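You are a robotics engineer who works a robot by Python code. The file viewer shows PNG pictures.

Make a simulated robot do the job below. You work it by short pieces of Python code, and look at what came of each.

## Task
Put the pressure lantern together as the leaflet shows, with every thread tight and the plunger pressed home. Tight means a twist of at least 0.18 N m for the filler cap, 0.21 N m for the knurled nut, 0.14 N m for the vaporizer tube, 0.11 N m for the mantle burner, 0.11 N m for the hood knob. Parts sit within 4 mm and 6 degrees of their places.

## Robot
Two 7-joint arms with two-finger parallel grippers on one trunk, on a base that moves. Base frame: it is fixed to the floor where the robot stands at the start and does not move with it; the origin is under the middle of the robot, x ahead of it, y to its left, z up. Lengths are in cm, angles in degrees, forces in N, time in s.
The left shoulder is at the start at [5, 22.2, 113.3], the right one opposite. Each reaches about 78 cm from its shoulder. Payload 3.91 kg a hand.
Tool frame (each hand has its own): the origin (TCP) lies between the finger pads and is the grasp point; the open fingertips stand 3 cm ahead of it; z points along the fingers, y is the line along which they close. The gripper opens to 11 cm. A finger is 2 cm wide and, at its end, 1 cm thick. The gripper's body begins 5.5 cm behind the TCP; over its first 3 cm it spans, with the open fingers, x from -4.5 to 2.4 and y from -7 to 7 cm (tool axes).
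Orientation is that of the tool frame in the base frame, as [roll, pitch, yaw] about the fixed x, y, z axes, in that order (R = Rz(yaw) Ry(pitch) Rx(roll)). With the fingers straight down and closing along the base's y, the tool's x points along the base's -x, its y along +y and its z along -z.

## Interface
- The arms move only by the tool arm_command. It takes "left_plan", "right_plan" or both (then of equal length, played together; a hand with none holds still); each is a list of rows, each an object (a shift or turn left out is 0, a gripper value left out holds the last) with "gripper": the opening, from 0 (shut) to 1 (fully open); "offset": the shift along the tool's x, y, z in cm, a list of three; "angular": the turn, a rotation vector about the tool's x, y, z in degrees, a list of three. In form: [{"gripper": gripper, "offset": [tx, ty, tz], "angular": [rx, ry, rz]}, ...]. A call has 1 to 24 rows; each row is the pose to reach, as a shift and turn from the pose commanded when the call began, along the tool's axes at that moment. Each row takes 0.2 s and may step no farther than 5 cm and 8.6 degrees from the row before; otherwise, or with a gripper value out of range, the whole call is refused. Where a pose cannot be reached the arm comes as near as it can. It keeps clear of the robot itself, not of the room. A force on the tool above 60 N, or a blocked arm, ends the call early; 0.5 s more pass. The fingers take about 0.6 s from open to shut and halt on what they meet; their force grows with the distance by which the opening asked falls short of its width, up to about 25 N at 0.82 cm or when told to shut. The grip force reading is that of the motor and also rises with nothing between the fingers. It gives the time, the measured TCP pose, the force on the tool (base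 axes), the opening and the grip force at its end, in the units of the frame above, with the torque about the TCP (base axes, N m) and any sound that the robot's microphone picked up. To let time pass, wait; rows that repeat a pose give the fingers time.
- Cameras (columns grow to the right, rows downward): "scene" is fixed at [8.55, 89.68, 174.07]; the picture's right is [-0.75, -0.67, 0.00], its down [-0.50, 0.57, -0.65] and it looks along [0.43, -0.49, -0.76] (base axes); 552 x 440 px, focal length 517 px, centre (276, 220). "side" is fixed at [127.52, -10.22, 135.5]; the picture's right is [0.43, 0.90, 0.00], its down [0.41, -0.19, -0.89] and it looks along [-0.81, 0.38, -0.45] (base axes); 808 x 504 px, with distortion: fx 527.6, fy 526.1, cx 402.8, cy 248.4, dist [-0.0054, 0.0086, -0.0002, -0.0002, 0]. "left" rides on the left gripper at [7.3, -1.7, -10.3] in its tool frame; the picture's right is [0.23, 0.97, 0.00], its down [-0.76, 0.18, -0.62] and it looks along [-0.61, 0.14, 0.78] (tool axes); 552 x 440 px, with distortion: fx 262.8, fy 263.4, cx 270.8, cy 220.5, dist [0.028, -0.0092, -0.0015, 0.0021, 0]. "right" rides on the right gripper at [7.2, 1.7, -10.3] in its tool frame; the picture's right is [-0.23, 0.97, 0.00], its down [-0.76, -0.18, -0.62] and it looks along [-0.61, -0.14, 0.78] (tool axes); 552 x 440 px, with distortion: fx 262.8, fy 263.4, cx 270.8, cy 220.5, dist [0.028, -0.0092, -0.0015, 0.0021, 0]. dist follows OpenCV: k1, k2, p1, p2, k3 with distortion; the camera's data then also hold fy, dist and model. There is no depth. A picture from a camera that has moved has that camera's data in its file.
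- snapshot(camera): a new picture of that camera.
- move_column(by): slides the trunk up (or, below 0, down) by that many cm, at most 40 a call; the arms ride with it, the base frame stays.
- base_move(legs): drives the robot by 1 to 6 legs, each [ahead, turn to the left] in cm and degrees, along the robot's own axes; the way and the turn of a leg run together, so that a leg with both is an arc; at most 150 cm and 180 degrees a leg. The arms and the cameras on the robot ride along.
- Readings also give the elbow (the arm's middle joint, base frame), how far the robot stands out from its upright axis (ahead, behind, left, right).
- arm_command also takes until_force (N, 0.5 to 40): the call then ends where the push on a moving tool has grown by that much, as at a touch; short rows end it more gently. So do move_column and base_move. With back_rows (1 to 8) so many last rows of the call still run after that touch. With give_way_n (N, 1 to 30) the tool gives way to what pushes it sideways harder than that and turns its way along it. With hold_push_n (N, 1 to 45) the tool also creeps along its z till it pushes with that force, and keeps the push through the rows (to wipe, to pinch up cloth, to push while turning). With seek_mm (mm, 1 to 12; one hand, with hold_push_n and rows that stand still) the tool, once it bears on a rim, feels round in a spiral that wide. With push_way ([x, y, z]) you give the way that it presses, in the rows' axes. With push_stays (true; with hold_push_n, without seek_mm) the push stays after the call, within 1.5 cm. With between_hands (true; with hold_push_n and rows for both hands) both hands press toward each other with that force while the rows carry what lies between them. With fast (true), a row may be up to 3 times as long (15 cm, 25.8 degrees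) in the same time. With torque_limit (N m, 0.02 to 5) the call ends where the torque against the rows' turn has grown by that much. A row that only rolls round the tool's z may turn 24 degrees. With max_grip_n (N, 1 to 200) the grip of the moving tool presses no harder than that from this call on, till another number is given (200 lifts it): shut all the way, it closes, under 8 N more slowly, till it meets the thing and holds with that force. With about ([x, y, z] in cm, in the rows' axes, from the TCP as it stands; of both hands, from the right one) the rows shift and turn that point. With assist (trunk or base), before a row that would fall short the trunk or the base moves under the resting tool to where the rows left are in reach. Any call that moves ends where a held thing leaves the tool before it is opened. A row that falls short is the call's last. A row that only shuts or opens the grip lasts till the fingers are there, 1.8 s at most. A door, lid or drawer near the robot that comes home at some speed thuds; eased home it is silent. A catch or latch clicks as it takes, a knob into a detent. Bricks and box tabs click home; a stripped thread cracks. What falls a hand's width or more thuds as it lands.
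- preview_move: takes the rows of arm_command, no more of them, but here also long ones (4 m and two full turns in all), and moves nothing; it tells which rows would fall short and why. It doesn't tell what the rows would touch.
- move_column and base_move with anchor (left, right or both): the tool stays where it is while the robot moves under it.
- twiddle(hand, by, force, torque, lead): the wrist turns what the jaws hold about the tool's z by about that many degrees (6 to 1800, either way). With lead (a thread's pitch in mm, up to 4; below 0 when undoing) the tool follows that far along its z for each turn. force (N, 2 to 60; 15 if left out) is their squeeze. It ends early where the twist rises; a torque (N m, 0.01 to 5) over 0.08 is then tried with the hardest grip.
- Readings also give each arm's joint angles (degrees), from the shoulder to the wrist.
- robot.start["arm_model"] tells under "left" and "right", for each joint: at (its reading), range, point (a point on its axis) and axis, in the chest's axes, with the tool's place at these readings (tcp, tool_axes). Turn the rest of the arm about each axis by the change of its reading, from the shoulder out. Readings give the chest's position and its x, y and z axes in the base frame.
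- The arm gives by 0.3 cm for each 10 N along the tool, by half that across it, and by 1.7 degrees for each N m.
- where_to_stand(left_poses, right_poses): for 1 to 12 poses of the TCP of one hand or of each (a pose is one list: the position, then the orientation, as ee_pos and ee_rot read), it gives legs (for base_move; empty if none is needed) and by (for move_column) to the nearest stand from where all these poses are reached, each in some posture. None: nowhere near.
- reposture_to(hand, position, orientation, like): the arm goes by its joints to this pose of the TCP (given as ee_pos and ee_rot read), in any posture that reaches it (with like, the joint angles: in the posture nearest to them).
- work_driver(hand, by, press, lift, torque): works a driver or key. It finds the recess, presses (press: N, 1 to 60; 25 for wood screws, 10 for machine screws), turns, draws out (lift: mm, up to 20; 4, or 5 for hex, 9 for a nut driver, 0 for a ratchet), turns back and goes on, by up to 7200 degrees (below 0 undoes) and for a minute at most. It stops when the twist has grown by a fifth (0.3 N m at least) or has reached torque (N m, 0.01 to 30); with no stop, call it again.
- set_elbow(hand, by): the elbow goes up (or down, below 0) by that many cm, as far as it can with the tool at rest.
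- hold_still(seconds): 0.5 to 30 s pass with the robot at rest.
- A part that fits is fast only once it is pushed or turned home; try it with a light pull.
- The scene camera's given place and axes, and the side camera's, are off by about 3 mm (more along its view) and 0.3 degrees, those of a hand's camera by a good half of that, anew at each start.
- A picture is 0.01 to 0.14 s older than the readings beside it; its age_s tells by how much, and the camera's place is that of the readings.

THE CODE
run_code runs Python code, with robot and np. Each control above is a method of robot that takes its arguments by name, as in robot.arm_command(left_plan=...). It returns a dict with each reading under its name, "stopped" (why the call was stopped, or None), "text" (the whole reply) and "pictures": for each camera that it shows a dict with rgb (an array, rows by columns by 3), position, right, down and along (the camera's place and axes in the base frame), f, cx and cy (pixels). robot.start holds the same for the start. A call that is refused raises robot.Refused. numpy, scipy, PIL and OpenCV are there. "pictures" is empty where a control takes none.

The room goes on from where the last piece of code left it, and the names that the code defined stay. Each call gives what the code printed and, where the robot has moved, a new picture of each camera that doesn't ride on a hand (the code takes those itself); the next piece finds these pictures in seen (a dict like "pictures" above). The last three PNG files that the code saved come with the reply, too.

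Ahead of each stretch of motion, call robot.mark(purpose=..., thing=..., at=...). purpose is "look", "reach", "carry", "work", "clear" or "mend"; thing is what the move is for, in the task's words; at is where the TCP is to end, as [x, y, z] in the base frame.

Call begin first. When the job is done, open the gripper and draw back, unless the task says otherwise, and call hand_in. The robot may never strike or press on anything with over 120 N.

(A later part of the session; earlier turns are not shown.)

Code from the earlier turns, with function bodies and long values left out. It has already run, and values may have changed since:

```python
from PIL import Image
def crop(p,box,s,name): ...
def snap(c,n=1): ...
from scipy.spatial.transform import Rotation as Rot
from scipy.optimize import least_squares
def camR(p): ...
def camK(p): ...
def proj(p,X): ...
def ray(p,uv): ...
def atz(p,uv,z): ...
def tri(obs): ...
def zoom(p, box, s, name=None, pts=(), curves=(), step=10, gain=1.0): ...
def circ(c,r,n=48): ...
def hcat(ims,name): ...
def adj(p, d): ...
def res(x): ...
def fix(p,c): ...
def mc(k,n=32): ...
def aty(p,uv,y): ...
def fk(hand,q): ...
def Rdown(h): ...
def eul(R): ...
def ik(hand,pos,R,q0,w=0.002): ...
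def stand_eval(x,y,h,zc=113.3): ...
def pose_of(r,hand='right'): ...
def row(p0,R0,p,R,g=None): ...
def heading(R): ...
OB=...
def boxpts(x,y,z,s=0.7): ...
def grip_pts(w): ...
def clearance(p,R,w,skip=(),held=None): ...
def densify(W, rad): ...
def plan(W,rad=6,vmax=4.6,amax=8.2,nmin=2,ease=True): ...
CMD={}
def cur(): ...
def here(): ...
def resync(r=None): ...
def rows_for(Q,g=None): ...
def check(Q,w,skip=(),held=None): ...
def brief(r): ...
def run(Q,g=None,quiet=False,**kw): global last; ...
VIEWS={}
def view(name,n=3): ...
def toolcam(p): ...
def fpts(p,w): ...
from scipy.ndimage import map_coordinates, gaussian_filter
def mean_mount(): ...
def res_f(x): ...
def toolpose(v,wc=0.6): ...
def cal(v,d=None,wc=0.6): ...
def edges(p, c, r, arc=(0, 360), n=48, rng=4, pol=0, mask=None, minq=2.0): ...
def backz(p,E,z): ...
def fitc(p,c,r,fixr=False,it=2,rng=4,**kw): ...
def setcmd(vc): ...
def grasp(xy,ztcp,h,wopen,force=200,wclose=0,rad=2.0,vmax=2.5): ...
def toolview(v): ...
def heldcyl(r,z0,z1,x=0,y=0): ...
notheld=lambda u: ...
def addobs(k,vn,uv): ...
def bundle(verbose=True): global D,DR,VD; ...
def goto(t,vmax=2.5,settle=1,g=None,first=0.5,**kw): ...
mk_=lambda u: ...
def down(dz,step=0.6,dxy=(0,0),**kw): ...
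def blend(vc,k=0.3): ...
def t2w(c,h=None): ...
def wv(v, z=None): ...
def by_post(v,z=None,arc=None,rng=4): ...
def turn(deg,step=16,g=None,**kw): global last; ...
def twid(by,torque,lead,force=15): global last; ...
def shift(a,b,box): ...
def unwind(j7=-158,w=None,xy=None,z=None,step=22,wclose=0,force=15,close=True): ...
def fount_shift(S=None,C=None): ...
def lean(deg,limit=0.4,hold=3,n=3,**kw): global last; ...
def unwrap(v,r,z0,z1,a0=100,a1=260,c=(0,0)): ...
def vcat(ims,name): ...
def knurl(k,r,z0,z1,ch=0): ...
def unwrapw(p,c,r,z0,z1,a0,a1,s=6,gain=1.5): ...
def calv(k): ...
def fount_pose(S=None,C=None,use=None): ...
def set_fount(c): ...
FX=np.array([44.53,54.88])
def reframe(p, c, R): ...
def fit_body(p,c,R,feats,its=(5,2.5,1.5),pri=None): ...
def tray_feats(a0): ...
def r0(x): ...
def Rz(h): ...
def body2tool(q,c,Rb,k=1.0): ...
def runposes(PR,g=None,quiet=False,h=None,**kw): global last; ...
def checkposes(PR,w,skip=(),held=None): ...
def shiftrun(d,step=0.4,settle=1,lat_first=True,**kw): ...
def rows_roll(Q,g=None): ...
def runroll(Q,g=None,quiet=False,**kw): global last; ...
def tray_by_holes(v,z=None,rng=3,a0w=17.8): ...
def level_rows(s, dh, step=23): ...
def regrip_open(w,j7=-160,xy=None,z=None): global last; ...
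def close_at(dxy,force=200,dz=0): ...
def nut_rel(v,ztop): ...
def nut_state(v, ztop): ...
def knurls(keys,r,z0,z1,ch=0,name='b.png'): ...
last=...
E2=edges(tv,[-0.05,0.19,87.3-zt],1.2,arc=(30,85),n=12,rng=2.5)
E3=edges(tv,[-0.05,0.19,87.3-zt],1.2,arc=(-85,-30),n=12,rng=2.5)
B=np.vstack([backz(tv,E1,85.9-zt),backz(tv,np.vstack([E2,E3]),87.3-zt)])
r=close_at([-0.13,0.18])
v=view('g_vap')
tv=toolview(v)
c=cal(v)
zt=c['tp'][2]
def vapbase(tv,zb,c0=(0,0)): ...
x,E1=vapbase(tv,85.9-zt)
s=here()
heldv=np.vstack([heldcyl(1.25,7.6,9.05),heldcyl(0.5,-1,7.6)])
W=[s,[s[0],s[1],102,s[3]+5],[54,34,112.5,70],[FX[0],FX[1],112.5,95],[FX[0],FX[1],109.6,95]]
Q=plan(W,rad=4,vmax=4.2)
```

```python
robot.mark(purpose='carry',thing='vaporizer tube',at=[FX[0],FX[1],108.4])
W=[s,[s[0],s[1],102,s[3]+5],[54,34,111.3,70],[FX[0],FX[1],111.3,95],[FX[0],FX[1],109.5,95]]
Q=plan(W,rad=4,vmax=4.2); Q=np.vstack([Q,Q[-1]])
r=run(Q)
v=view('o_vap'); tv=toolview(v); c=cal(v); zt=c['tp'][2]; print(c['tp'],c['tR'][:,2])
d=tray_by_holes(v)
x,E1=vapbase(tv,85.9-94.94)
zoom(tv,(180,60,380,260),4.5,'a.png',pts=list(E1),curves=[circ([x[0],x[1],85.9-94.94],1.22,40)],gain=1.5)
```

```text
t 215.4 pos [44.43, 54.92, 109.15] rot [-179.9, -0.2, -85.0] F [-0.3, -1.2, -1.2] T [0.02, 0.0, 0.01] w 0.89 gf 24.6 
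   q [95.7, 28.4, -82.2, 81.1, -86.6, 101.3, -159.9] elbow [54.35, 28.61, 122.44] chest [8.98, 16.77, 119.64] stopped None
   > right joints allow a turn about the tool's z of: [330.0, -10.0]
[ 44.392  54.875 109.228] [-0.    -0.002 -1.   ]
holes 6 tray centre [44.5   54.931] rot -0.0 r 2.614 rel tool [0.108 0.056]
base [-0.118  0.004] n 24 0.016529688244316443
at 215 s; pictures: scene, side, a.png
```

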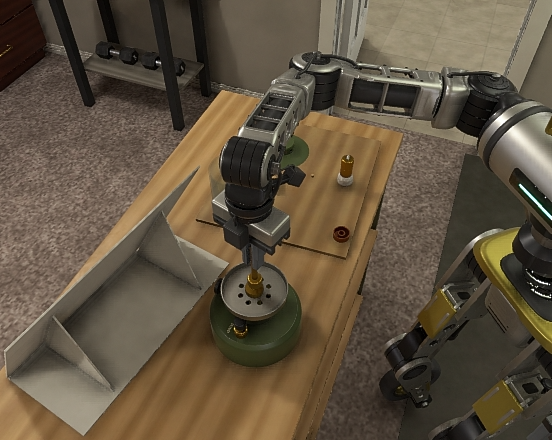

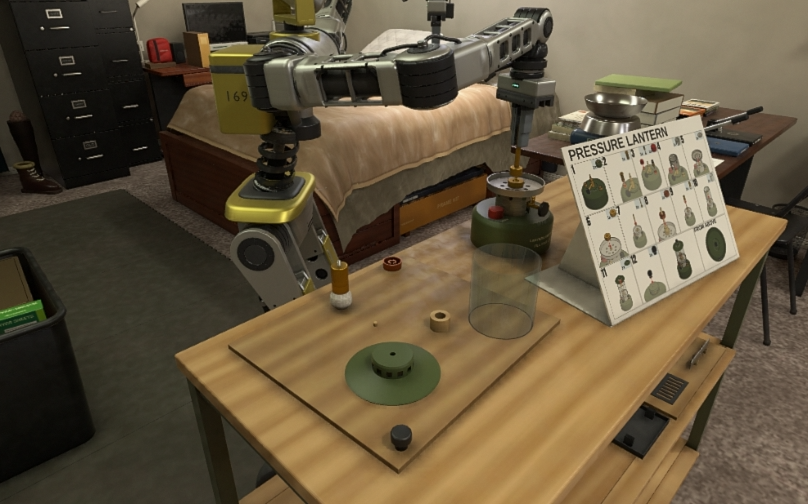

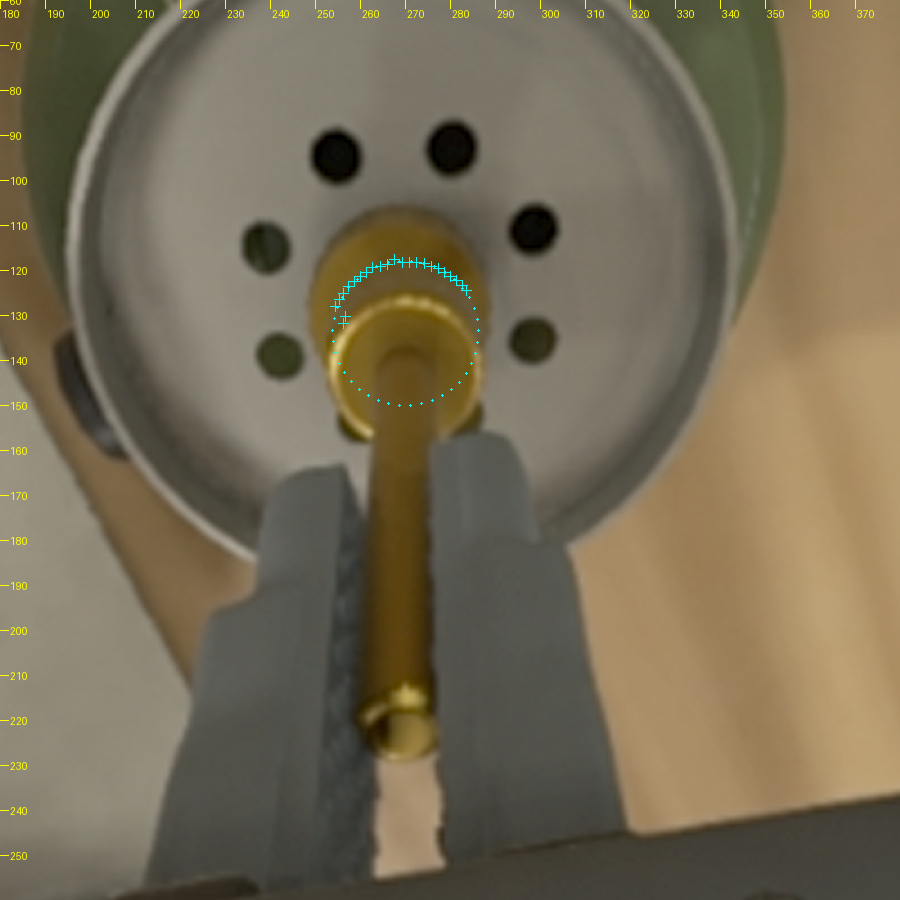

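```python
S=snap('side',4); C=snap('scene',4)
a=zoom(S,(350,300,400,345),8); b=zoom(C,(292,155,337,200),8); cc=zoom(S,(490,140,545,200),6)
hcat([a,b,cc]).save('a.png')
```

```text
Traceback (most recent call last):
  File "code92", line 3, in <module>
    hcat([a,b,cc]).save('a.png')
    ~~~~^^^^^^^^^^
TypeError: hcat() missing 1 required positional argument: 'name'
at 215 s; pictures: none, as the robot has not moved
```

```python
hcat([a,b,cc],'a.png')
```

```text
at 215 s; pictures: a.png
```

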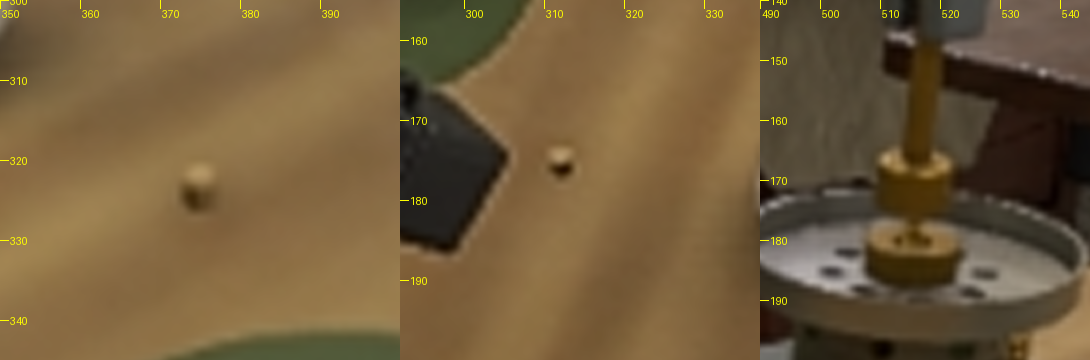

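```python
CMD['p']=(c['tp']+np.array(last['right_ee_pos']))/2
OB['peg']=(62.2,16.1,0.4,86.7)
sh=d-t2w([x[0],x[1],0])[:2]; print(sh)
r=down(1.5,step=0.25,dxy=sh,until_force=2.5)
v=view('t_vap'); c=cal(v); print(c['tp']); d=tray_by_holes(v); tv=toolview(v); x,E1=vapbase(tv,85.9-94.94)
S=snap('side',4)
hcat([zoom(tv,(210,80,330,240),4,gain=1.5),zoom(S,(490,140,545,200),9)],'a.png')
```

```text
[0.101 0.174]
t 216.7 pos [44.53, 54.93, 108.49] rot [180.0, 0.0, -85.0] F [1.3, -3.0, -1.2] T [0.16, 0.05, -0.02] w 0.96 gf 25.5 
   q [95.1, 28.5, -82.4, 81.1, -87.1, 100.6, -160.1] elbow [54.56, 28.27, 122.33] chest [9.01, 16.74, 119.64] stopped stopped in row 4 (right hand): the force on the tool changed by as much as was asked; the commanded pose now lies on the row's line, as far along as the tool got
   > right joints allow a turn about the tool's z of: [330.0, -10.0]
   > stopped in row 4 (right hand): the force on the tool changed by as much as was asked; the commanded pose now lies on the row's line, as far along as the tool got
[ 44.493  54.985 108.54 ]
holes 6 tray centre [44.458 54.914] rot 0.0 r 2.603 rel tool [-0.034 -0.07 ]
base [-0.075  0.057] n 24 0.021411204707087572
at 217 s; pictures: scene, side, a.png
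```

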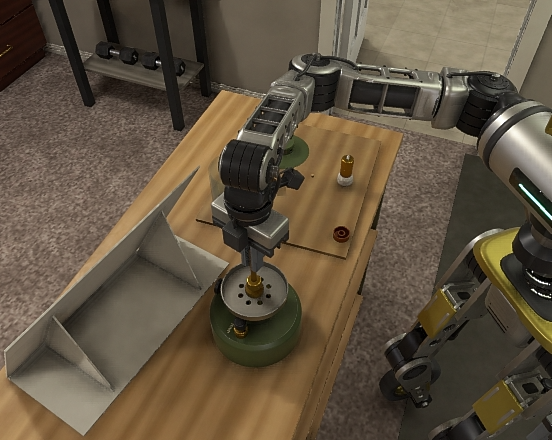

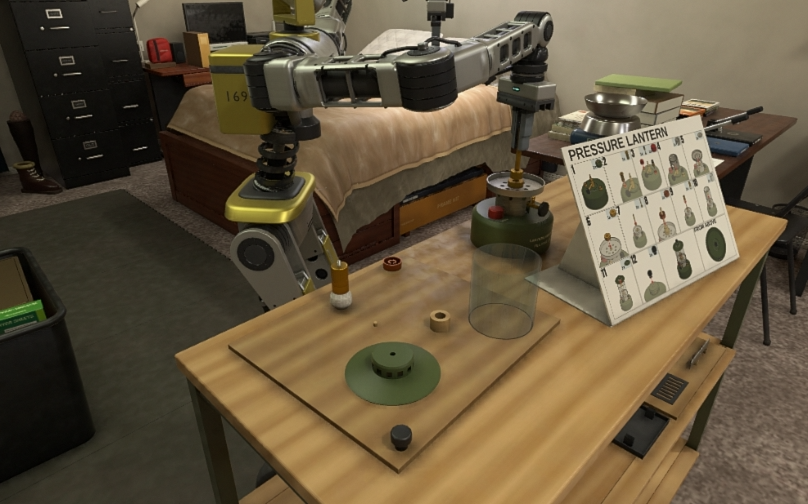

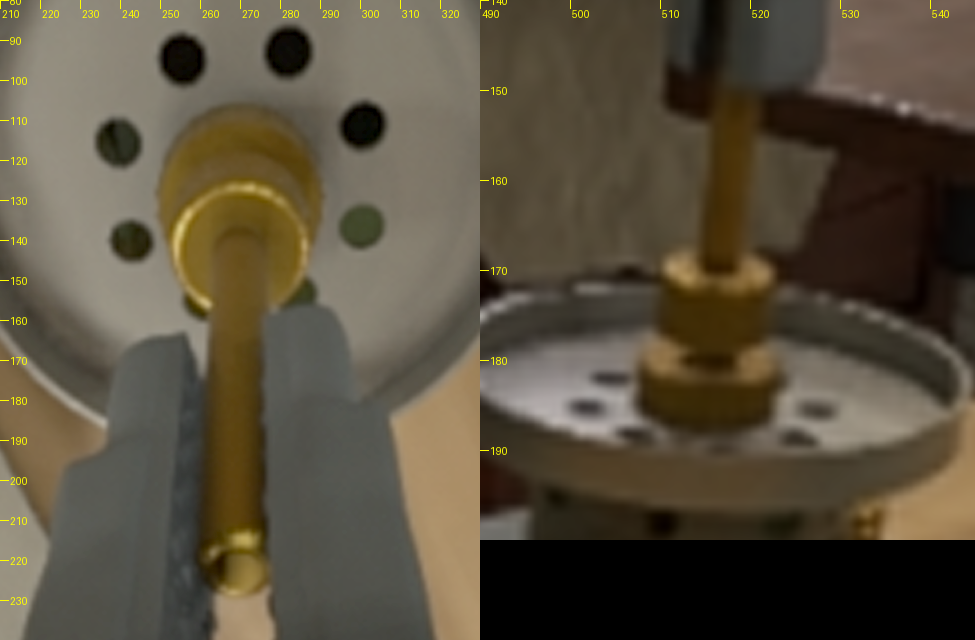

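```python
robot.mark(purpose='work',thing='vaporizer tube',at=[FX[0],FX[1],108.2])
r=turn(322,step=20,hold_push_n=2.5,torque_limit=0.08)
v=view('t_vap1'); c=cal(v); print(c['tp']); d=tray_by_holes(v); tv=toolview(v); x,E1=vapbase(tv,85.9-94.94)
S=snap('side',4)
hcat([zoom(tv,(210,80,330,240),4,gain=1.5),zoom(S,(490,140,545,200),9)],'a.png')
```

```text
t 220.6 pos [44.32, 55.02, 108.56] rot [-179.9, 0.1, -47.0] F [-2.6, 0.4, 2.4] T [-0.08, -0.06, 0.03] w 0.96 gf 24.6 
   q [96.7, 28.5, -85.2, 81.1, -85.3, 98.7, 161.9] elbow [54.58, 28.89, 122.78] chest [8.95, 16.76, 119.65] stopped None
   > right joints allow a turn about the tool's z of: [10.0, -330.0]
   turned 322.0
[ 44.278  54.999 108.55 ]
holes 2 tray centre [44.279 54.99 ] rot -1.2 r 2.635 rel tool [ 0.001 -0.009]
base [-0.093  0.028] n 24 0.012125496778696565
at 221 s; pictures: scene, side, a.png
```

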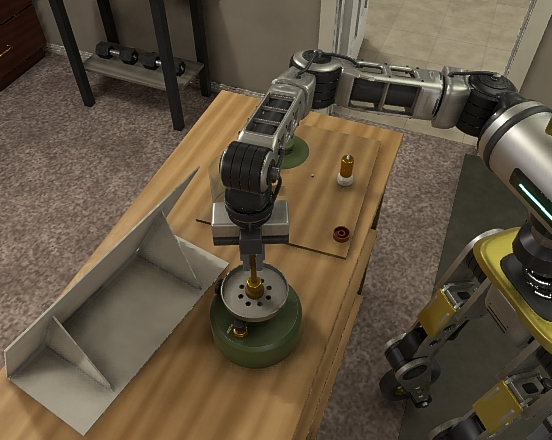

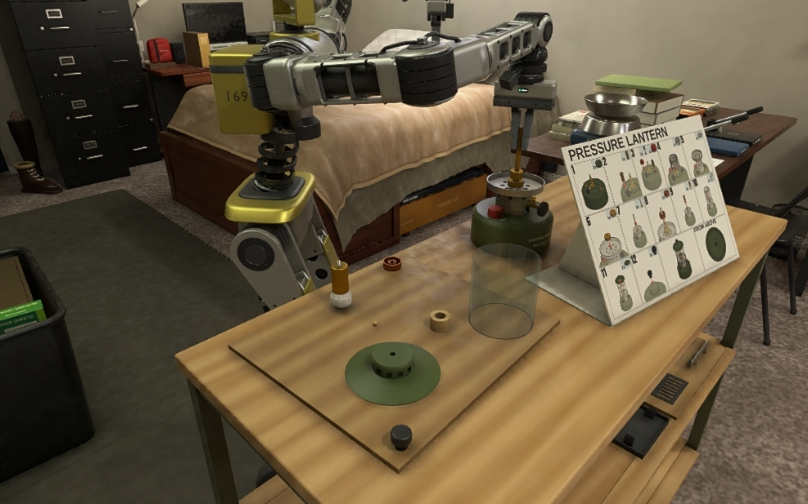

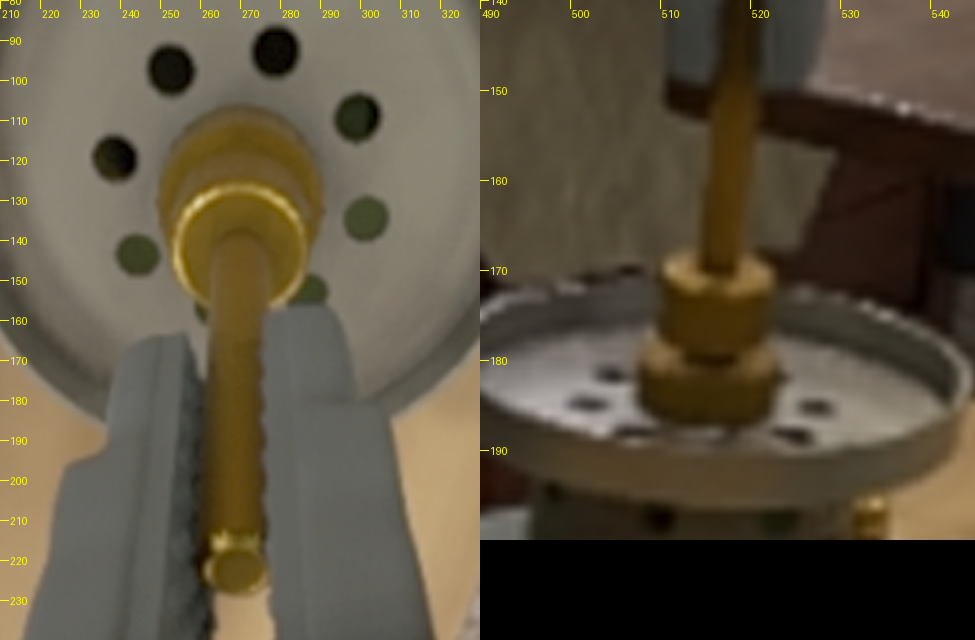

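```python
print(fount_pose(use=('valveS','textS','pumptextC','rimC')))
C=snap('scene',4)
hcat([zoom(C,(205,260,305,370),5),zoom(S,(465,140,560,255),5)],'a.png')
Image.fromarray(v['rgb']).resize((1104,880),Image.BICUBIC).save('b.png')
```

```text
['valveS', 'textS', 'pumptextC', 'rimC'] shift [-0.484  0.252 -2.229] res [ 0.009  0.02  -0.238 -0.014  0.019  0.386 -0.271 -0.256 -0.022]
(array([44.36 , 55.113]), np.float64(-2.2288195167635307))
at 221 s; pictures: a.png, b.png
```

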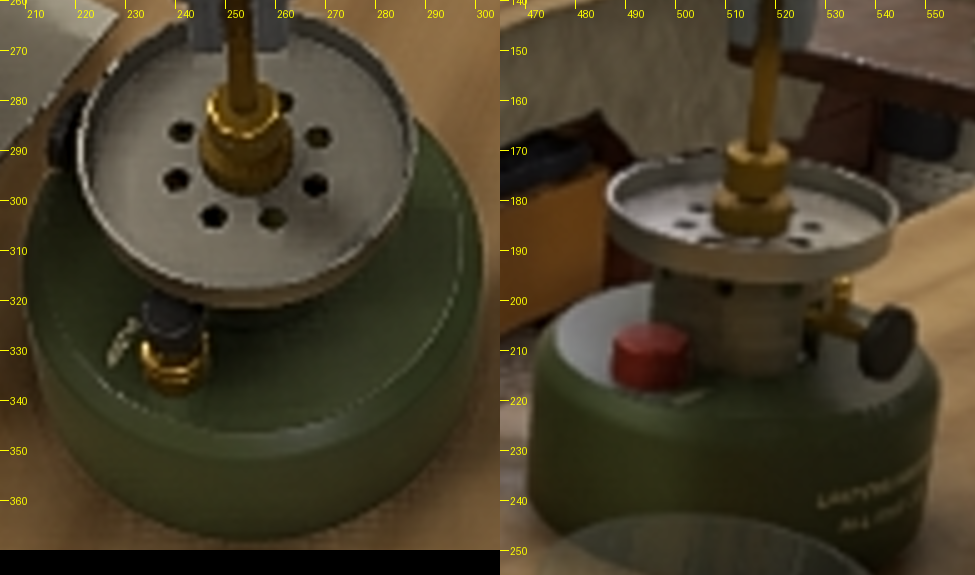

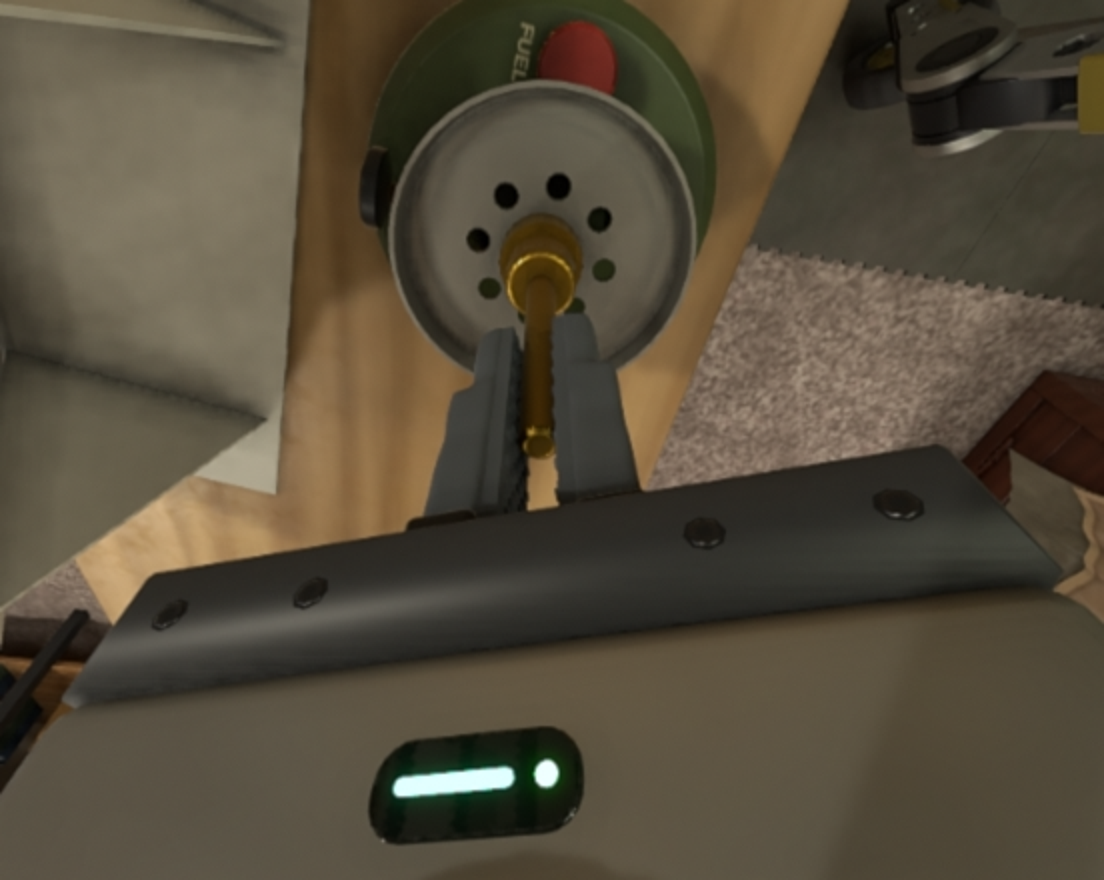

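```python
FX=np.array([44.32,55.04])
r=shiftrun([0,0,0.24],step=0.12,settle=3)
v=view('t_vap2'); c=cal(v); print(c['tp'])
```

```text
t 221.6 pos [44.33, 55.02, 108.56] rot [-179.9, 0.1, -47.0] F [-3.4, 0.0, -4.1] T [0.03, 0.0, 0.02] w 0.96 gf 25.0 
   q [96.8, 28.5, -85.3, 81.1, -85.2, 98.7, 161.9] elbow [54.78, 28.31, 122.92] chest [8.96, 16.79, 119.64] stopped None
   > right joints allow a turn about the tool's z of: [10.0, -330.0]
[ 44.282  55.007 108.548]
at 222 s; pictures: scene, side
```

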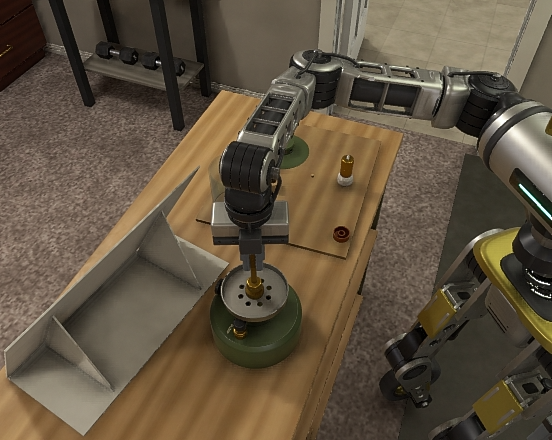

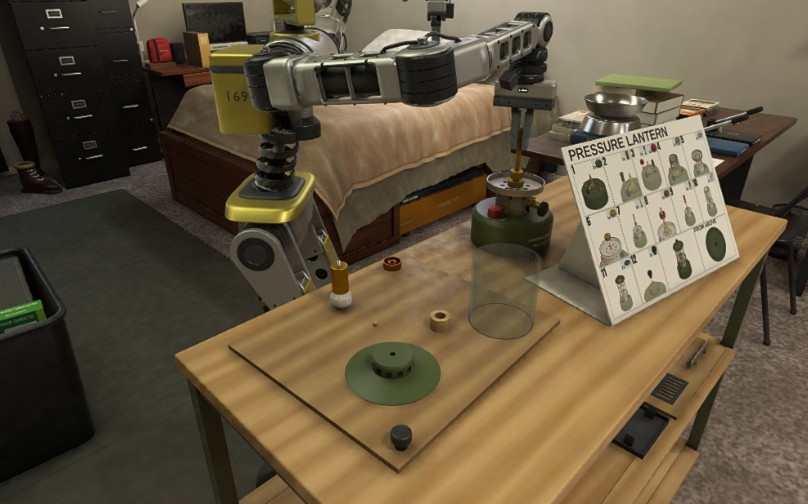

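```python
def axis_rel(v,z=97.62):
    # lantern axis relative to the tool (world axes), from the tray's holes; free start angle
    global A0W
    c=wv(v,None); best=None
    for a0 in (A0W,):
        out=[]
        for k in range(8):
            a=np.radians(a0+45*k); X=np.array([*FX,z])+2.59*np.array([np.cos(a),np.sin(a),0])
            try:
                u=proj(c,X); im=gaussian_filter(c['rgb'].astype(float).sum(2),2.0)
                i0,j0=int(round(u[1])),int(round(u[0])); sub=im[i0-5:i0+6,j0-5:j0+6]; ii,jj=np.unravel_index(sub.argmin(),sub.shape)
                X1=backz(c,np.array([[j0-5+jj,i0-5+ii]],float),z)[0]; X1=np.array([X1[0],X1[1],z])
                for it in range(2):
                    E=edges(c,X1,0.48,n=24,rng=3,pol=1,minq=6)
                    if len(E)<20: raise ValueError
                    B=backz(c,E,z); s=least_squares(lambda x:np.hypot(B[:,0]-x[0],B[:,1]-x[1])-x[2],[X1[0],X1[1],.48]); X1[:2]=s.x[:2]
                if np.std(s.fun)<0.025 and 0.41<s.x[2]<0.55: out.append((a,s.x[:2]))
            except Exception: pass
    A=np.array([o[0] for o in out]); B=np.array([o[1] for o in out])
    s=least_squares(lambda x:np.r_[(x[:2]+x[3]*np.stack([np.cos(A+x[2]),np.sin(A+x[2])],1)-B).ravel(),(x[3]-2.6)*.5],[*FX,0,2.59])
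    print('holes',len(out),'tray centre',s.x[:2],'dir %.1f r %.3f'%(A0W+np.degrees(s.x[2]),s.x[3]),'rel tool',s.x[:2]-c['tp'][:2])
    A0W=A0W+np.degrees(s.x[2]); return s.x[:2]-c['tp'][:2],s.x[:2]
A0W=16.5
print(axis_rel(VIEWS['t_vap1']))
def w2t(d):
    h=np.radians(CMD['h']); return np.array([np.cos(h)*d[0]+np.sin(h)*d[1],-np.sin(h)*d[0]+np.cos(h)*d[1]])
print(t2w([1,0,0]),w2t(t2w([1,0.5,0])))
CMD['p']=np.array([44.26,55.0,108.66])
r=regrip_open(2.4,z=108.3); brief(r)
v=view('s1'); c=cal(v); tv=toolview(v); print(c['tp'])
d,cen=axis_rel(v); print('tool frame',w2t(d))
dt=w2t(d); zt=c['tp'][2]
zoom(tv,(220,80,330,250),6,'a.png',curves=[circ([*dt,99.5-zt],1.22,30),circ([*dt,99.5+10.28-zt],0.46,20)],gain=1.5)
```

```text
holes 6 tray centre [44.252 55.019] dir 16.4 r 2.619 rel tool [-0.027  0.02 ]
(array([-0.027,  0.02 ]), array([44.252, 55.019]))
[-0.682  0.731  0.   ] [1.  0.5]
t 225.9 pos [44.52, 55.16, 108.34] rot [179.8, 0.0, -84.9] F [-0.6, 0.2, -0.2] T [0.01, -0.03, 0.0] w 2.44 gf 0.1 
   q [92.9, 28.2, -79.6, 81.2, -89.2, 101.9, -160.0] elbow [54.64, 28.8, 121.23] chest [8.98, 16.77, 119.64] stopped None
   > right joints allow a turn about the tool's z of: [330.0, -10.0]
[ 44.462  55.113 108.318]
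holes 6 tray centre [44.332 55.128] dir 16.5 r 2.614 rel tool [-0.129  0.015]
tool frame [0.026 0.128]
at 226 s; pictures: scene, side, a.png
```

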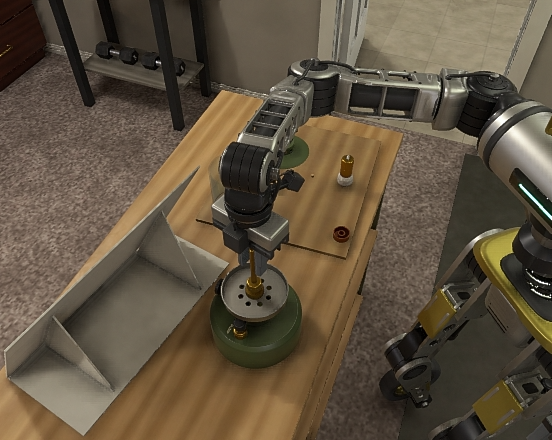

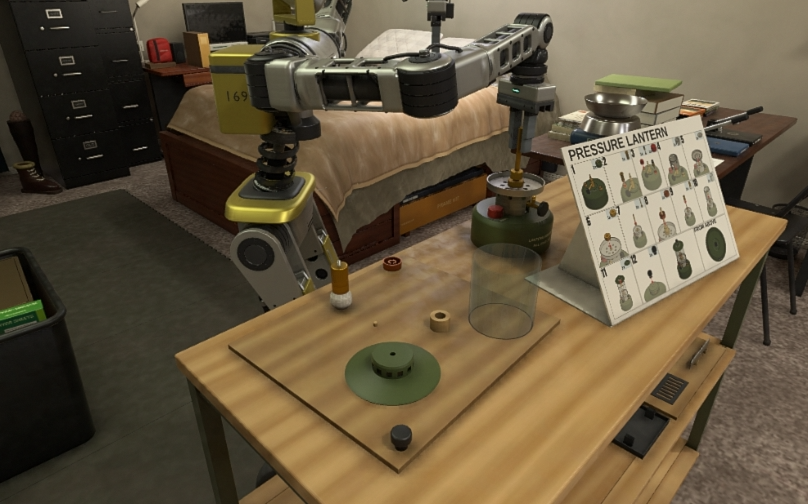

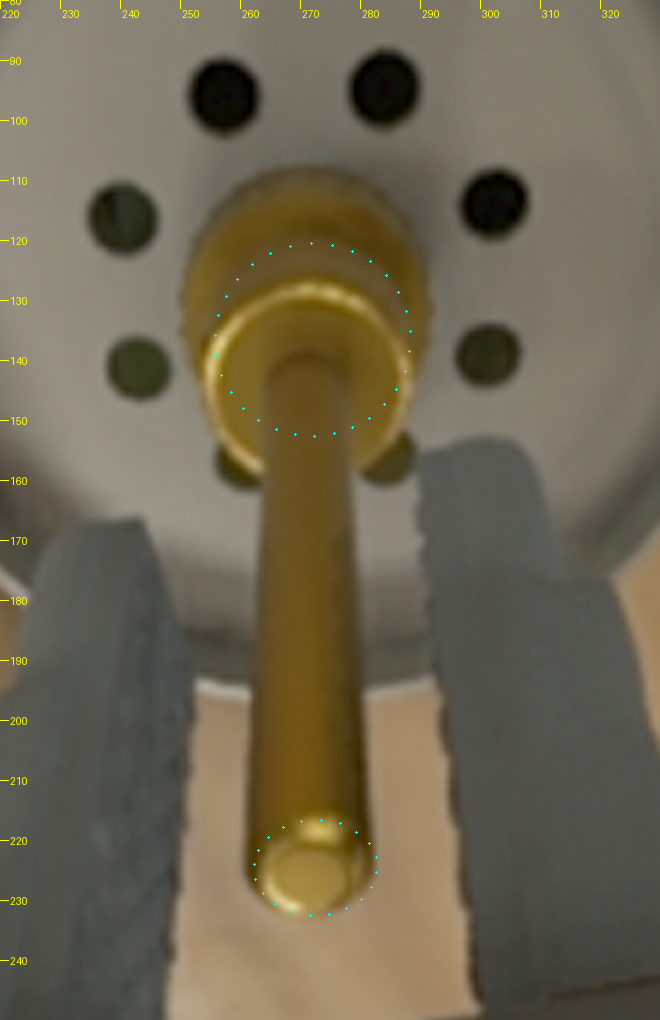

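```python
def turn2(deg,drift=(0.19,0.12),step=22,**kw):
    global last
    h0=CMD['h']; q0=last['right_joint angles'][6]
    n=int(np.ceil((deg-16)/3/step)); a=0; rows=[]; off=np.zeros(3); dv=CMD['R'].T@np.array([*drift,0.])
    for seg in range(3):
        for i in range(n):
            a+=(deg-16)/3/n; rows.append({'offset':[float(x) for x in off],'angular':[0,0,a]})
        if seg<2:
            a+=8; off=off+dv/2; rows.append({'offset':[float(x) for x in off],'angular':[0,0,a]})
    r=robot.arm_command(right_plan=rows,**kw); last=r
    CMD['h']=h0-(r['right_joint angles'][6]-q0); resync(r); brief(r); print('   turned',round(h0-CMD['h'],1)); return r
FX=cen.copy(); setcmd(c)
r=close_at([0.0,0.09]); brief(r)
r=turn2(324,hold_push_n=2.0,torque_limit=0.07)
v=view('s1e'); c=cal(v); print(c['tp']); d,cen=axis_rel(v)
```

```text
t 226.6 pos [44.35, 54.93, 108.33] rot [-179.8, -0.2, -85.0] F [0.7, -1.8, 0.5] T [0.02, 0.02, 0.01] w 0.94 gf 25.2 
   q [93.0, 27.9, -79.8, 81.1, -89.2, 102.2, -159.8] elbow [54.68, 28.61, 121.1] chest [9.01, 16.74, 119.64] stopped None
   > right joints allow a turn about the tool's z of: [330.0, -10.0]
t 230.5 pos [44.3, 54.97, 108.14] rot [180.0, 0.0, -48.9] F [-4.1, -3.6, 1.0] T [-0.01, 0.01, 0.0] w 0.94 gf 25.0 
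   q [92.2, 28.0, -78.9, 81.0, -89.9, 102.4, 164.0] elbow [54.5, 28.78, 120.99] chest [9.01, 16.72, 119.56] stopped None
   > right joints allow a turn about the tool's z of: [10.0, -330.0]
   turned 324.0
[ 44.265  54.961 108.158]
holes 6 tray centre [44.166 55.011] dir 16.3 r 2.614 rel tool [-0.099  0.051]
at 230 s; pictures: scene, side
```

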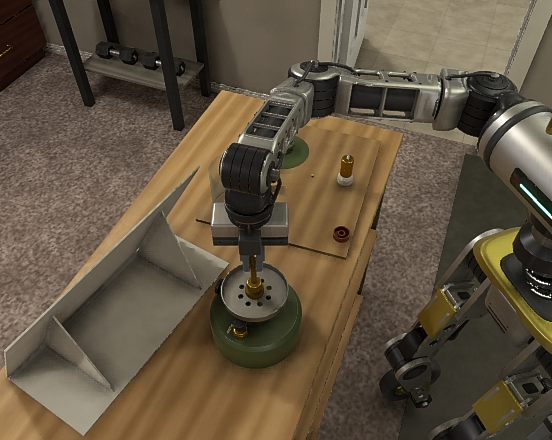

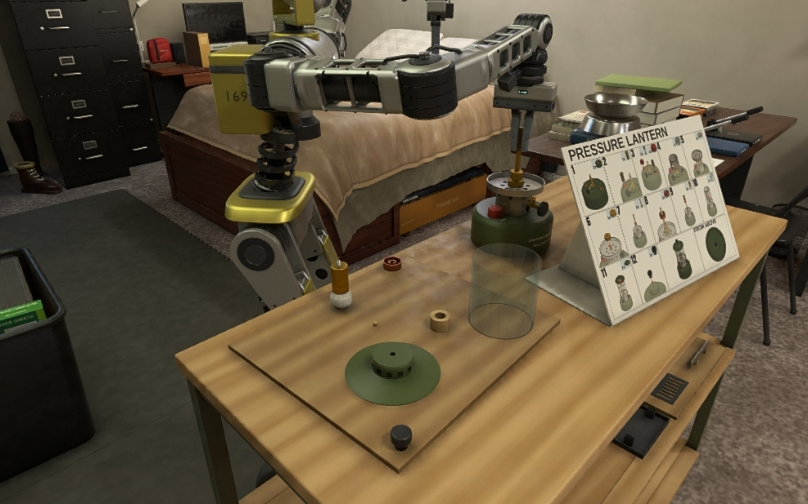

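```python
def stroke(w,z,bias=(-0.02,-0.03),push=2.0,lim=0.07,name='s',deg=324,meas=None,force=200):
    global FX
    r=regrip_open(w,z=z)
    v=view(name); c=cal(v)
    if meas is None:
        d,cen=axis_rel(v); dt=w2t(d)+bias
    else: dt=meas(v)
    setcmd(c); print('at',c['tp'],'correct',dt)
    assert np.abs(dt).max()<0.5
    r=close_at(dt,force); print('closed F',r['right_wrist_force'],'T',r['right_ft_torque'],'w',r['right_gripper_width'],r['right_ee_pos'])
    r=turn(deg,step=21,hold_push_n=push,torque_limit=lim); return r
CMD['p']=CMD['p']+[0.06,0.05,0]
r=stroke(2.4,108.15,name='s2')
```

```text
holes 6 tray centre [44.33  55.122] dir 16.4 r 2.615 rel tool [-0.161 -0.119]
at [ 44.491  55.242 108.115] correct [-0.125  0.141]
closed F [-0.8, 1.1, -0.3] T [0.01, 0.0, 0.0] w 0.92 [44.44, 55.02, 108.2]
t 239.9 pos [44.42, 55.08, 107.98] rot [-180.0, -0.1, -49.0] F [-0.4, 0.6, 1.7] T [0.0, 0.0, 0.03] w 0.92 gf 25.1 
   q [90.0, 27.6, -75.8, 81.3, -92.2, 104.2, 164.2] elbow [53.97, 29.02, 120.15] chest [8.99, 16.66, 119.63] stopped None
   > right joints allow a turn about the tool's z of: [10.0, -330.0]
   turned 324.2
at 240 s; pictures: scene, side
```

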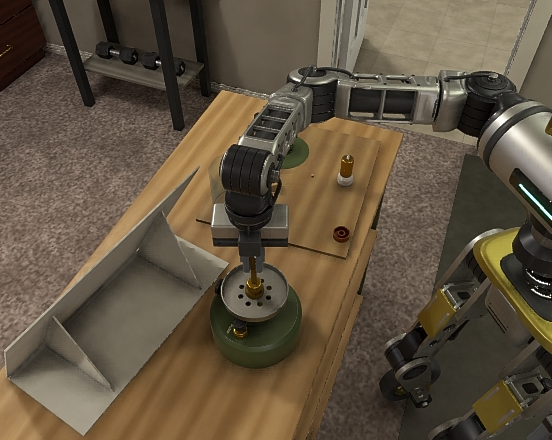

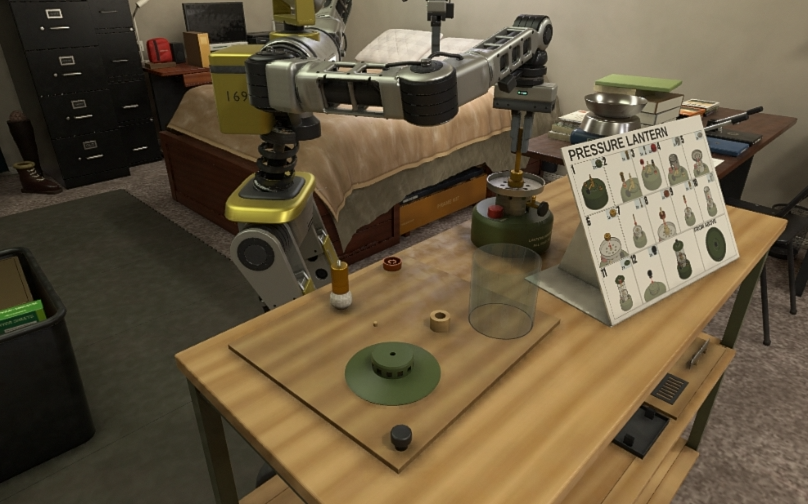

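```python
r=stroke(2.4,108.0,name='s3')
S=snap('side',4); v=view('s3e'); tv=toolview(v)
hcat([zoom(tv,(210,80,330,240),4,gain=1.5),zoom(S,(490,140,545,200),9)],'a.png')
```

```text
holes 6 tray centre [44.335 55.085] dir 16.4 r 2.612 rel tool [-0.021  0.016]
at [ 44.356  55.069 107.959] correct [-0.002 -0.011]
closed F [-1.8, 0.5, -0.5] T [-0.02, 0.03, -0.03] w 0.92 [44.46, 55.06, 107.95]
t 248.3 pos [44.35, 55.04, 107.96] rot [180.0, 0.1, -49.0] F [0.0, 0.3, 2.6] T [-0.01, -0.02, 0.07] w 0.93 gf 25.1 
   q [90.1, 27.8, -76.2, 81.5, -92.0, 103.7, 164.2] elbow [54.44, 29.15, 120.04] chest [9.0, 16.66, 119.63] stopped None
   > right joints allow a turn about the tool's z of: [10.0, -330.0]
   turned 324.3
at 248 s; pictures: scene, side, a.png
```

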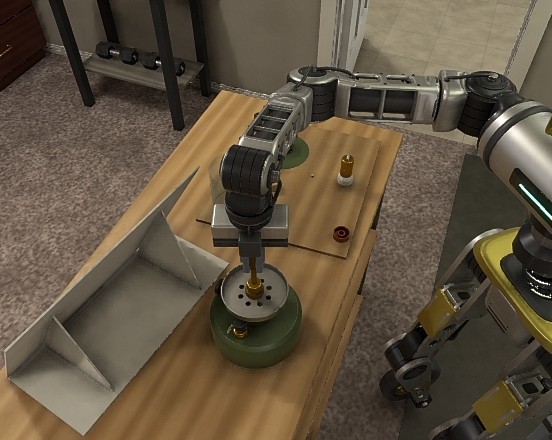

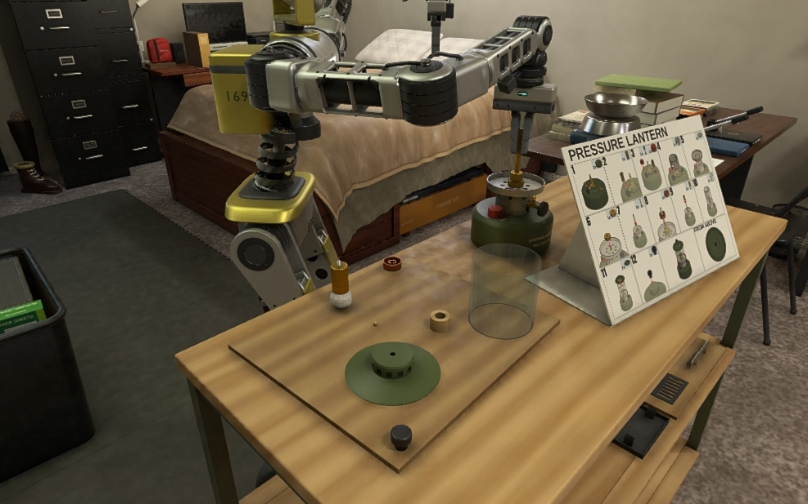

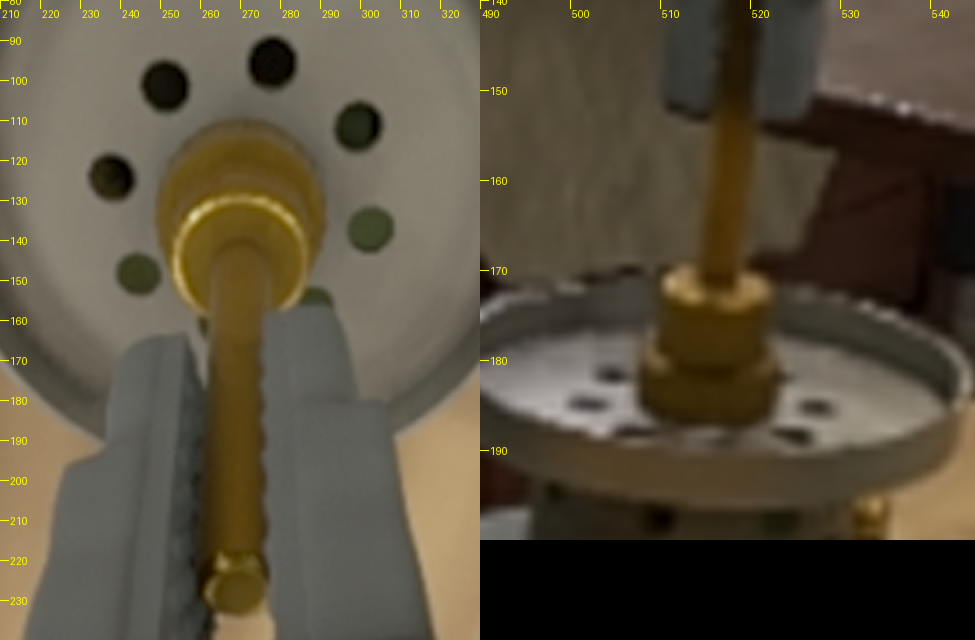

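```python
r=lean(5,limit=0.5,n=2,hold=2)
v2=view('s3f'); 
hcat([zoom(toolview(VIEWS['s3']),(240,100,300,170),8,gain=1.8),zoom(toolview(v2),(240,100,300,170),8,gain=1.8)],'a.png')
```

```text
t 249.1 pos [44.35, 55.04, 107.96] rot [180.0, 0.1, -53.9] F [-0.7, 0.8, 3.2] T [0.0, -0.01, 0.04] w 0.93 gf 25.1 
   q [93.0, 28.3, -80.3, 81.4, -89.0, 101.3, 169.2] elbow [54.56, 28.65, 120.97] chest [8.99, 16.72, 119.36] stopped None
   > right joints allow a turn about the tool's z of: [0.0, -340.0]
at 249 s; pictures: scene, side, a.png
```

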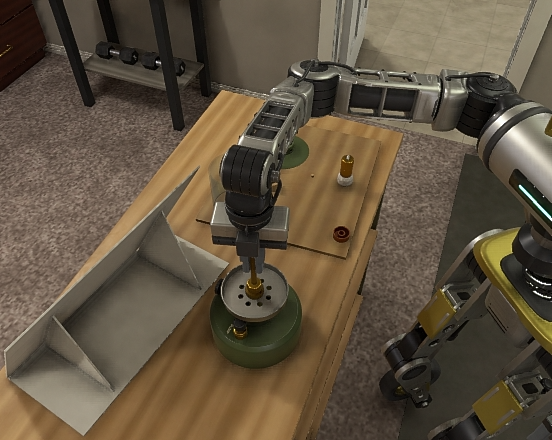

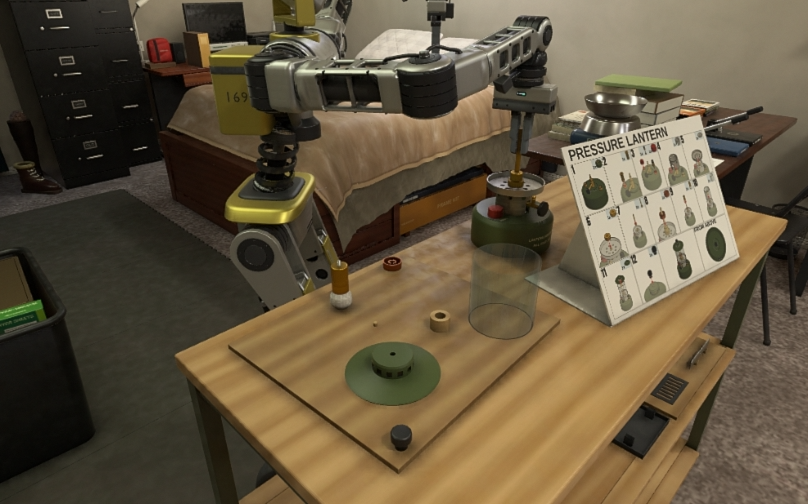

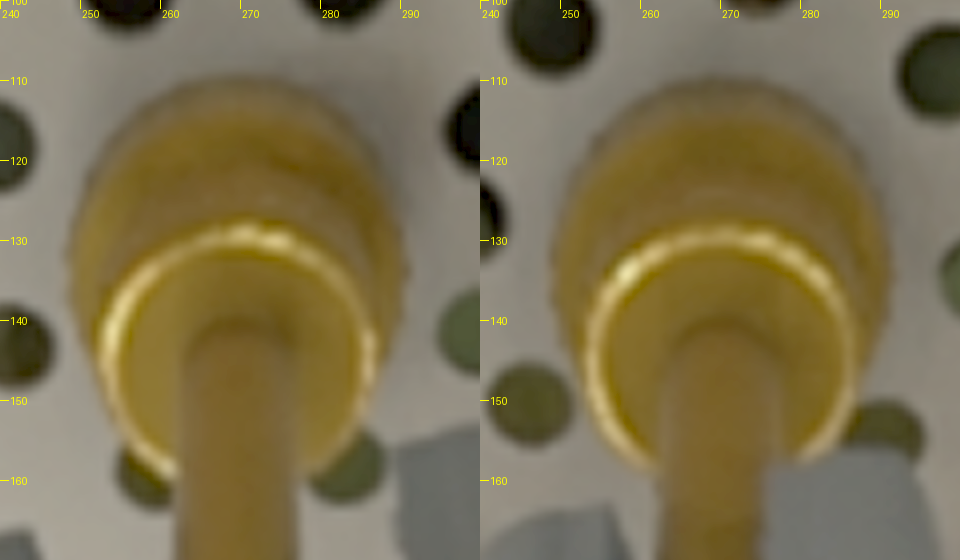

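```python
def ridge(p,c,r,arc,n=40,rng=2.5):
    t=np.radians(np.linspace(arc[0],arc[1],n))
    f=lambda rr,tt: proj(p,np.asarray(c)+rr*np.stack([np.cos(tt),np.sin(tt),0*tt],-1))
    u=f(r,t); tg=f(r,t+.01)-u; nn=np.stack([tg[:,1],-tg[:,0]],1); nn/=np.linalg.norm(nn,axis=1)[:,None]
    im=gaussian_filter(p['rgb'].astype(float).sum(2),.6); ss=np.arange(-rng,rng+.01,.05); out=[]; val=[]
    for ui,ni in zip(u,nn):
        q=ui+ss[:,None]*ni; pr=map_coordinates(im,[q[:,1],q[:,0]],order=3); i=int(np.argmax(pr))
        if 2<i<len(ss)-3: out.append(q[i]); val.append(pr[i])
    return np.array(out),np.array(val)
def vap_z(name,z0):
    v=VIEWS[name]; d,cen=axis_rel(v); c=wv(v,None); h=heading(c['tR'])
    z=z0
    for it in range(3):
        E,val=ridge(c,[*cen,z],1.12,(h+75,h+285))
        def res(x):
            B=backz(c,E,x[0]); n=np.array([-np.sin(np.radians(h)),np.cos(np.radians(h))]); cc=cen+x[2]*n
            return np.hypot(B[:,0]-cc[0],B[:,1]-cc[1])-x[1]
        s=least_squares(res,[z,1.12,0],loss='soft_l1',f_scale=.02); z=s.x[0]
    print('   ',name,'ring z %.3f r %.3f lat %.3f'%tuple(s.x),len(E),'tcp z %.2f'%c['tp'][2]); return s.x[0]
FXs=FX.copy()
for nm in ['t_vap','t_vap1','s1','s1e','s2','s3','s3e','s3f']:
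    try: vap_z(nm,100.7)
    except Exception as e: print(nm,e)
```

```text
holes 6 tray centre [44.458 54.914] dir 17.8 r 2.605 rel tool [-0.034 -0.07 ]
    t_vap ring z 101.001 r 1.145 lat -0.041 38 tcp z 108.54
holes 6 tray centre [44.252 55.019] dir 16.4 r 2.619 rel tool [-0.027  0.02 ]
    t_vap1 ring z 100.767 r 1.150 lat -0.049 38 tcp z 108.55
holes 6 tray centre [44.332 55.128] dir 16.5 r 2.614 rel tool [-0.129  0.015]
    s1 ring z 100.938 r 1.159 lat -0.042 37 tcp z 108.32
holes 6 tray centre [44.166 55.011] dir 16.3 r 2.614 rel tool [-0.099  0.051]
    s1e ring z 100.668 r 1.146 lat -0.053 38 tcp z 108.16
holes 6 tray centre [44.33  55.122] dir 16.4 r 2.615 rel tool [-0.161 -0.119]
    s2 ring z 100.813 r 1.159 lat -0.039 37 tcp z 108.12
holes 6 tray centre [44.335 55.085] dir 16.4 r 2.612 rel tool [-0.021  0.016]
    s3 ring z 100.677 r 1.147 lat -0.035 37 tcp z 107.96
holes 6 tray centre [44.169 55.178] dir 16.4 r 2.624 rel tool [-0.079  0.073]
    s3e ring z 100.456 r 1.152 lat -0.051 39 tcp z 107.95
holes 5 tray centre [44.199 55.115] dir 16.4 r 2.619 rel tool [-0.069  0.058]
    s3f ring z 100.448 r 1.147 lat -0.052 39 tcp z 107.89
at 249 s; pictures: none, as the robot has not moved
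```

```python
FX=np.array([44.38,55.05])
for k in ['fount','post','collarin','trayin','nutin']: OB[k]=(FX[0],FX[1])+tuple(OB[k][2:])
Ry_=lambda a: Rot.from_euler('y',a,degrees=True).as_matrix()
def tpose(h,th,H,cen=None,z0=2.3):
    cen=FX if cen is None else cen
    R=Rdown(h)@Ry_(th); return np.array([cen[0],cen[1],H])-R@np.array([0,0,z0]),R
print(CMD, last['right_joint angles'])
h0=CMD['h']; H0=CMD['p'][2]-2.3
PR=[(CMD['p'],CMD['R'])]
hs=[h0+8,h0+31,h0+54,h0+77,h0+95]
PR+=[(CMD['p'],CMD['R']@Rz(h0-h)) for h in hs]
hA=-115
for f,th,H in [(.27,5,H0-.3),(.5,11,H0-.8),(.7,17.5,H0-1.5),(.86,24,H0-2.5),(.97,29,H0-3.7),(1,30,H0-4.8),(1,30,100.25),(1,30,100.25)]:
    PR.append(tpose(hs[-1]+f*(hA-hs[-1]),th,H))
for p,R in PR:
    top=R.T@(np.array([*FX,109.45])-p); print(p,top)
checkposes(PR,4.6,skip=('post','nutin'))
# end of the turn in reach?
print(robot.preview_move(right_plan=[row(CMD['p'],CMD['R'],*q) for q in PR[1:]+[tpose(h,30,100.2) for h in (-125,-135,-145,-155,-165)]])['text'])
```

```text
{'p': array([ 44.35,  55.04, 107.96]), 'R': array([[ 0.589, -0.808, -0.001],
       [-0.808, -0.589,  0.001],
       [-0.002,  0.   , -1.   ]]), 'h': np.float64(-233.9)} [93.0, 28.3, -80.3, 81.4, -89.0, 101.3, 169.2]
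[ 44.35  55.04 107.96] [ 0.007 -0.03  -1.49 ]
[ 44.35  55.04 107.96] [ 0.011 -0.029 -1.49 ]
[ 44.35  55.04 107.96] [ 0.022 -0.022 -1.49 ]
[ 44.35  55.04 107.96] [ 0.028 -0.012 -1.49 ]
[ 44.35  55.04 107.96] [ 0.031  0.    -1.49 ]
[ 44.35  55.04 107.96] [ 0.029  0.01  -1.49 ]
[ 44.245  54.902 107.651] [ 0.356  0.    -1.774]
[ 44.116  54.699 107.118] [ 0.876  0.    -2.206]
[ 44.012  54.465 106.354] [ 1.591  0.    -2.745]
[ 43.936  54.227 105.261] [ 2.558  0.    -3.446]
[ 43.896  54.045 103.972] [ 3.631  0.    -4.251]
[ 43.894  54.008 102.852] [ 4.295  0.    -5.139]
[ 43.894  54.008 102.242] [ 4.6    0.    -5.667]
[ 43.894  54.008 102.242] [ 4.6    0.    -5.667]
rows 14 min clearance (0.24, 'trayin') row 12 max step 1.3 23.0 | every row is in reach
every row is in reach
at 249 s; pictures: scene, side
```

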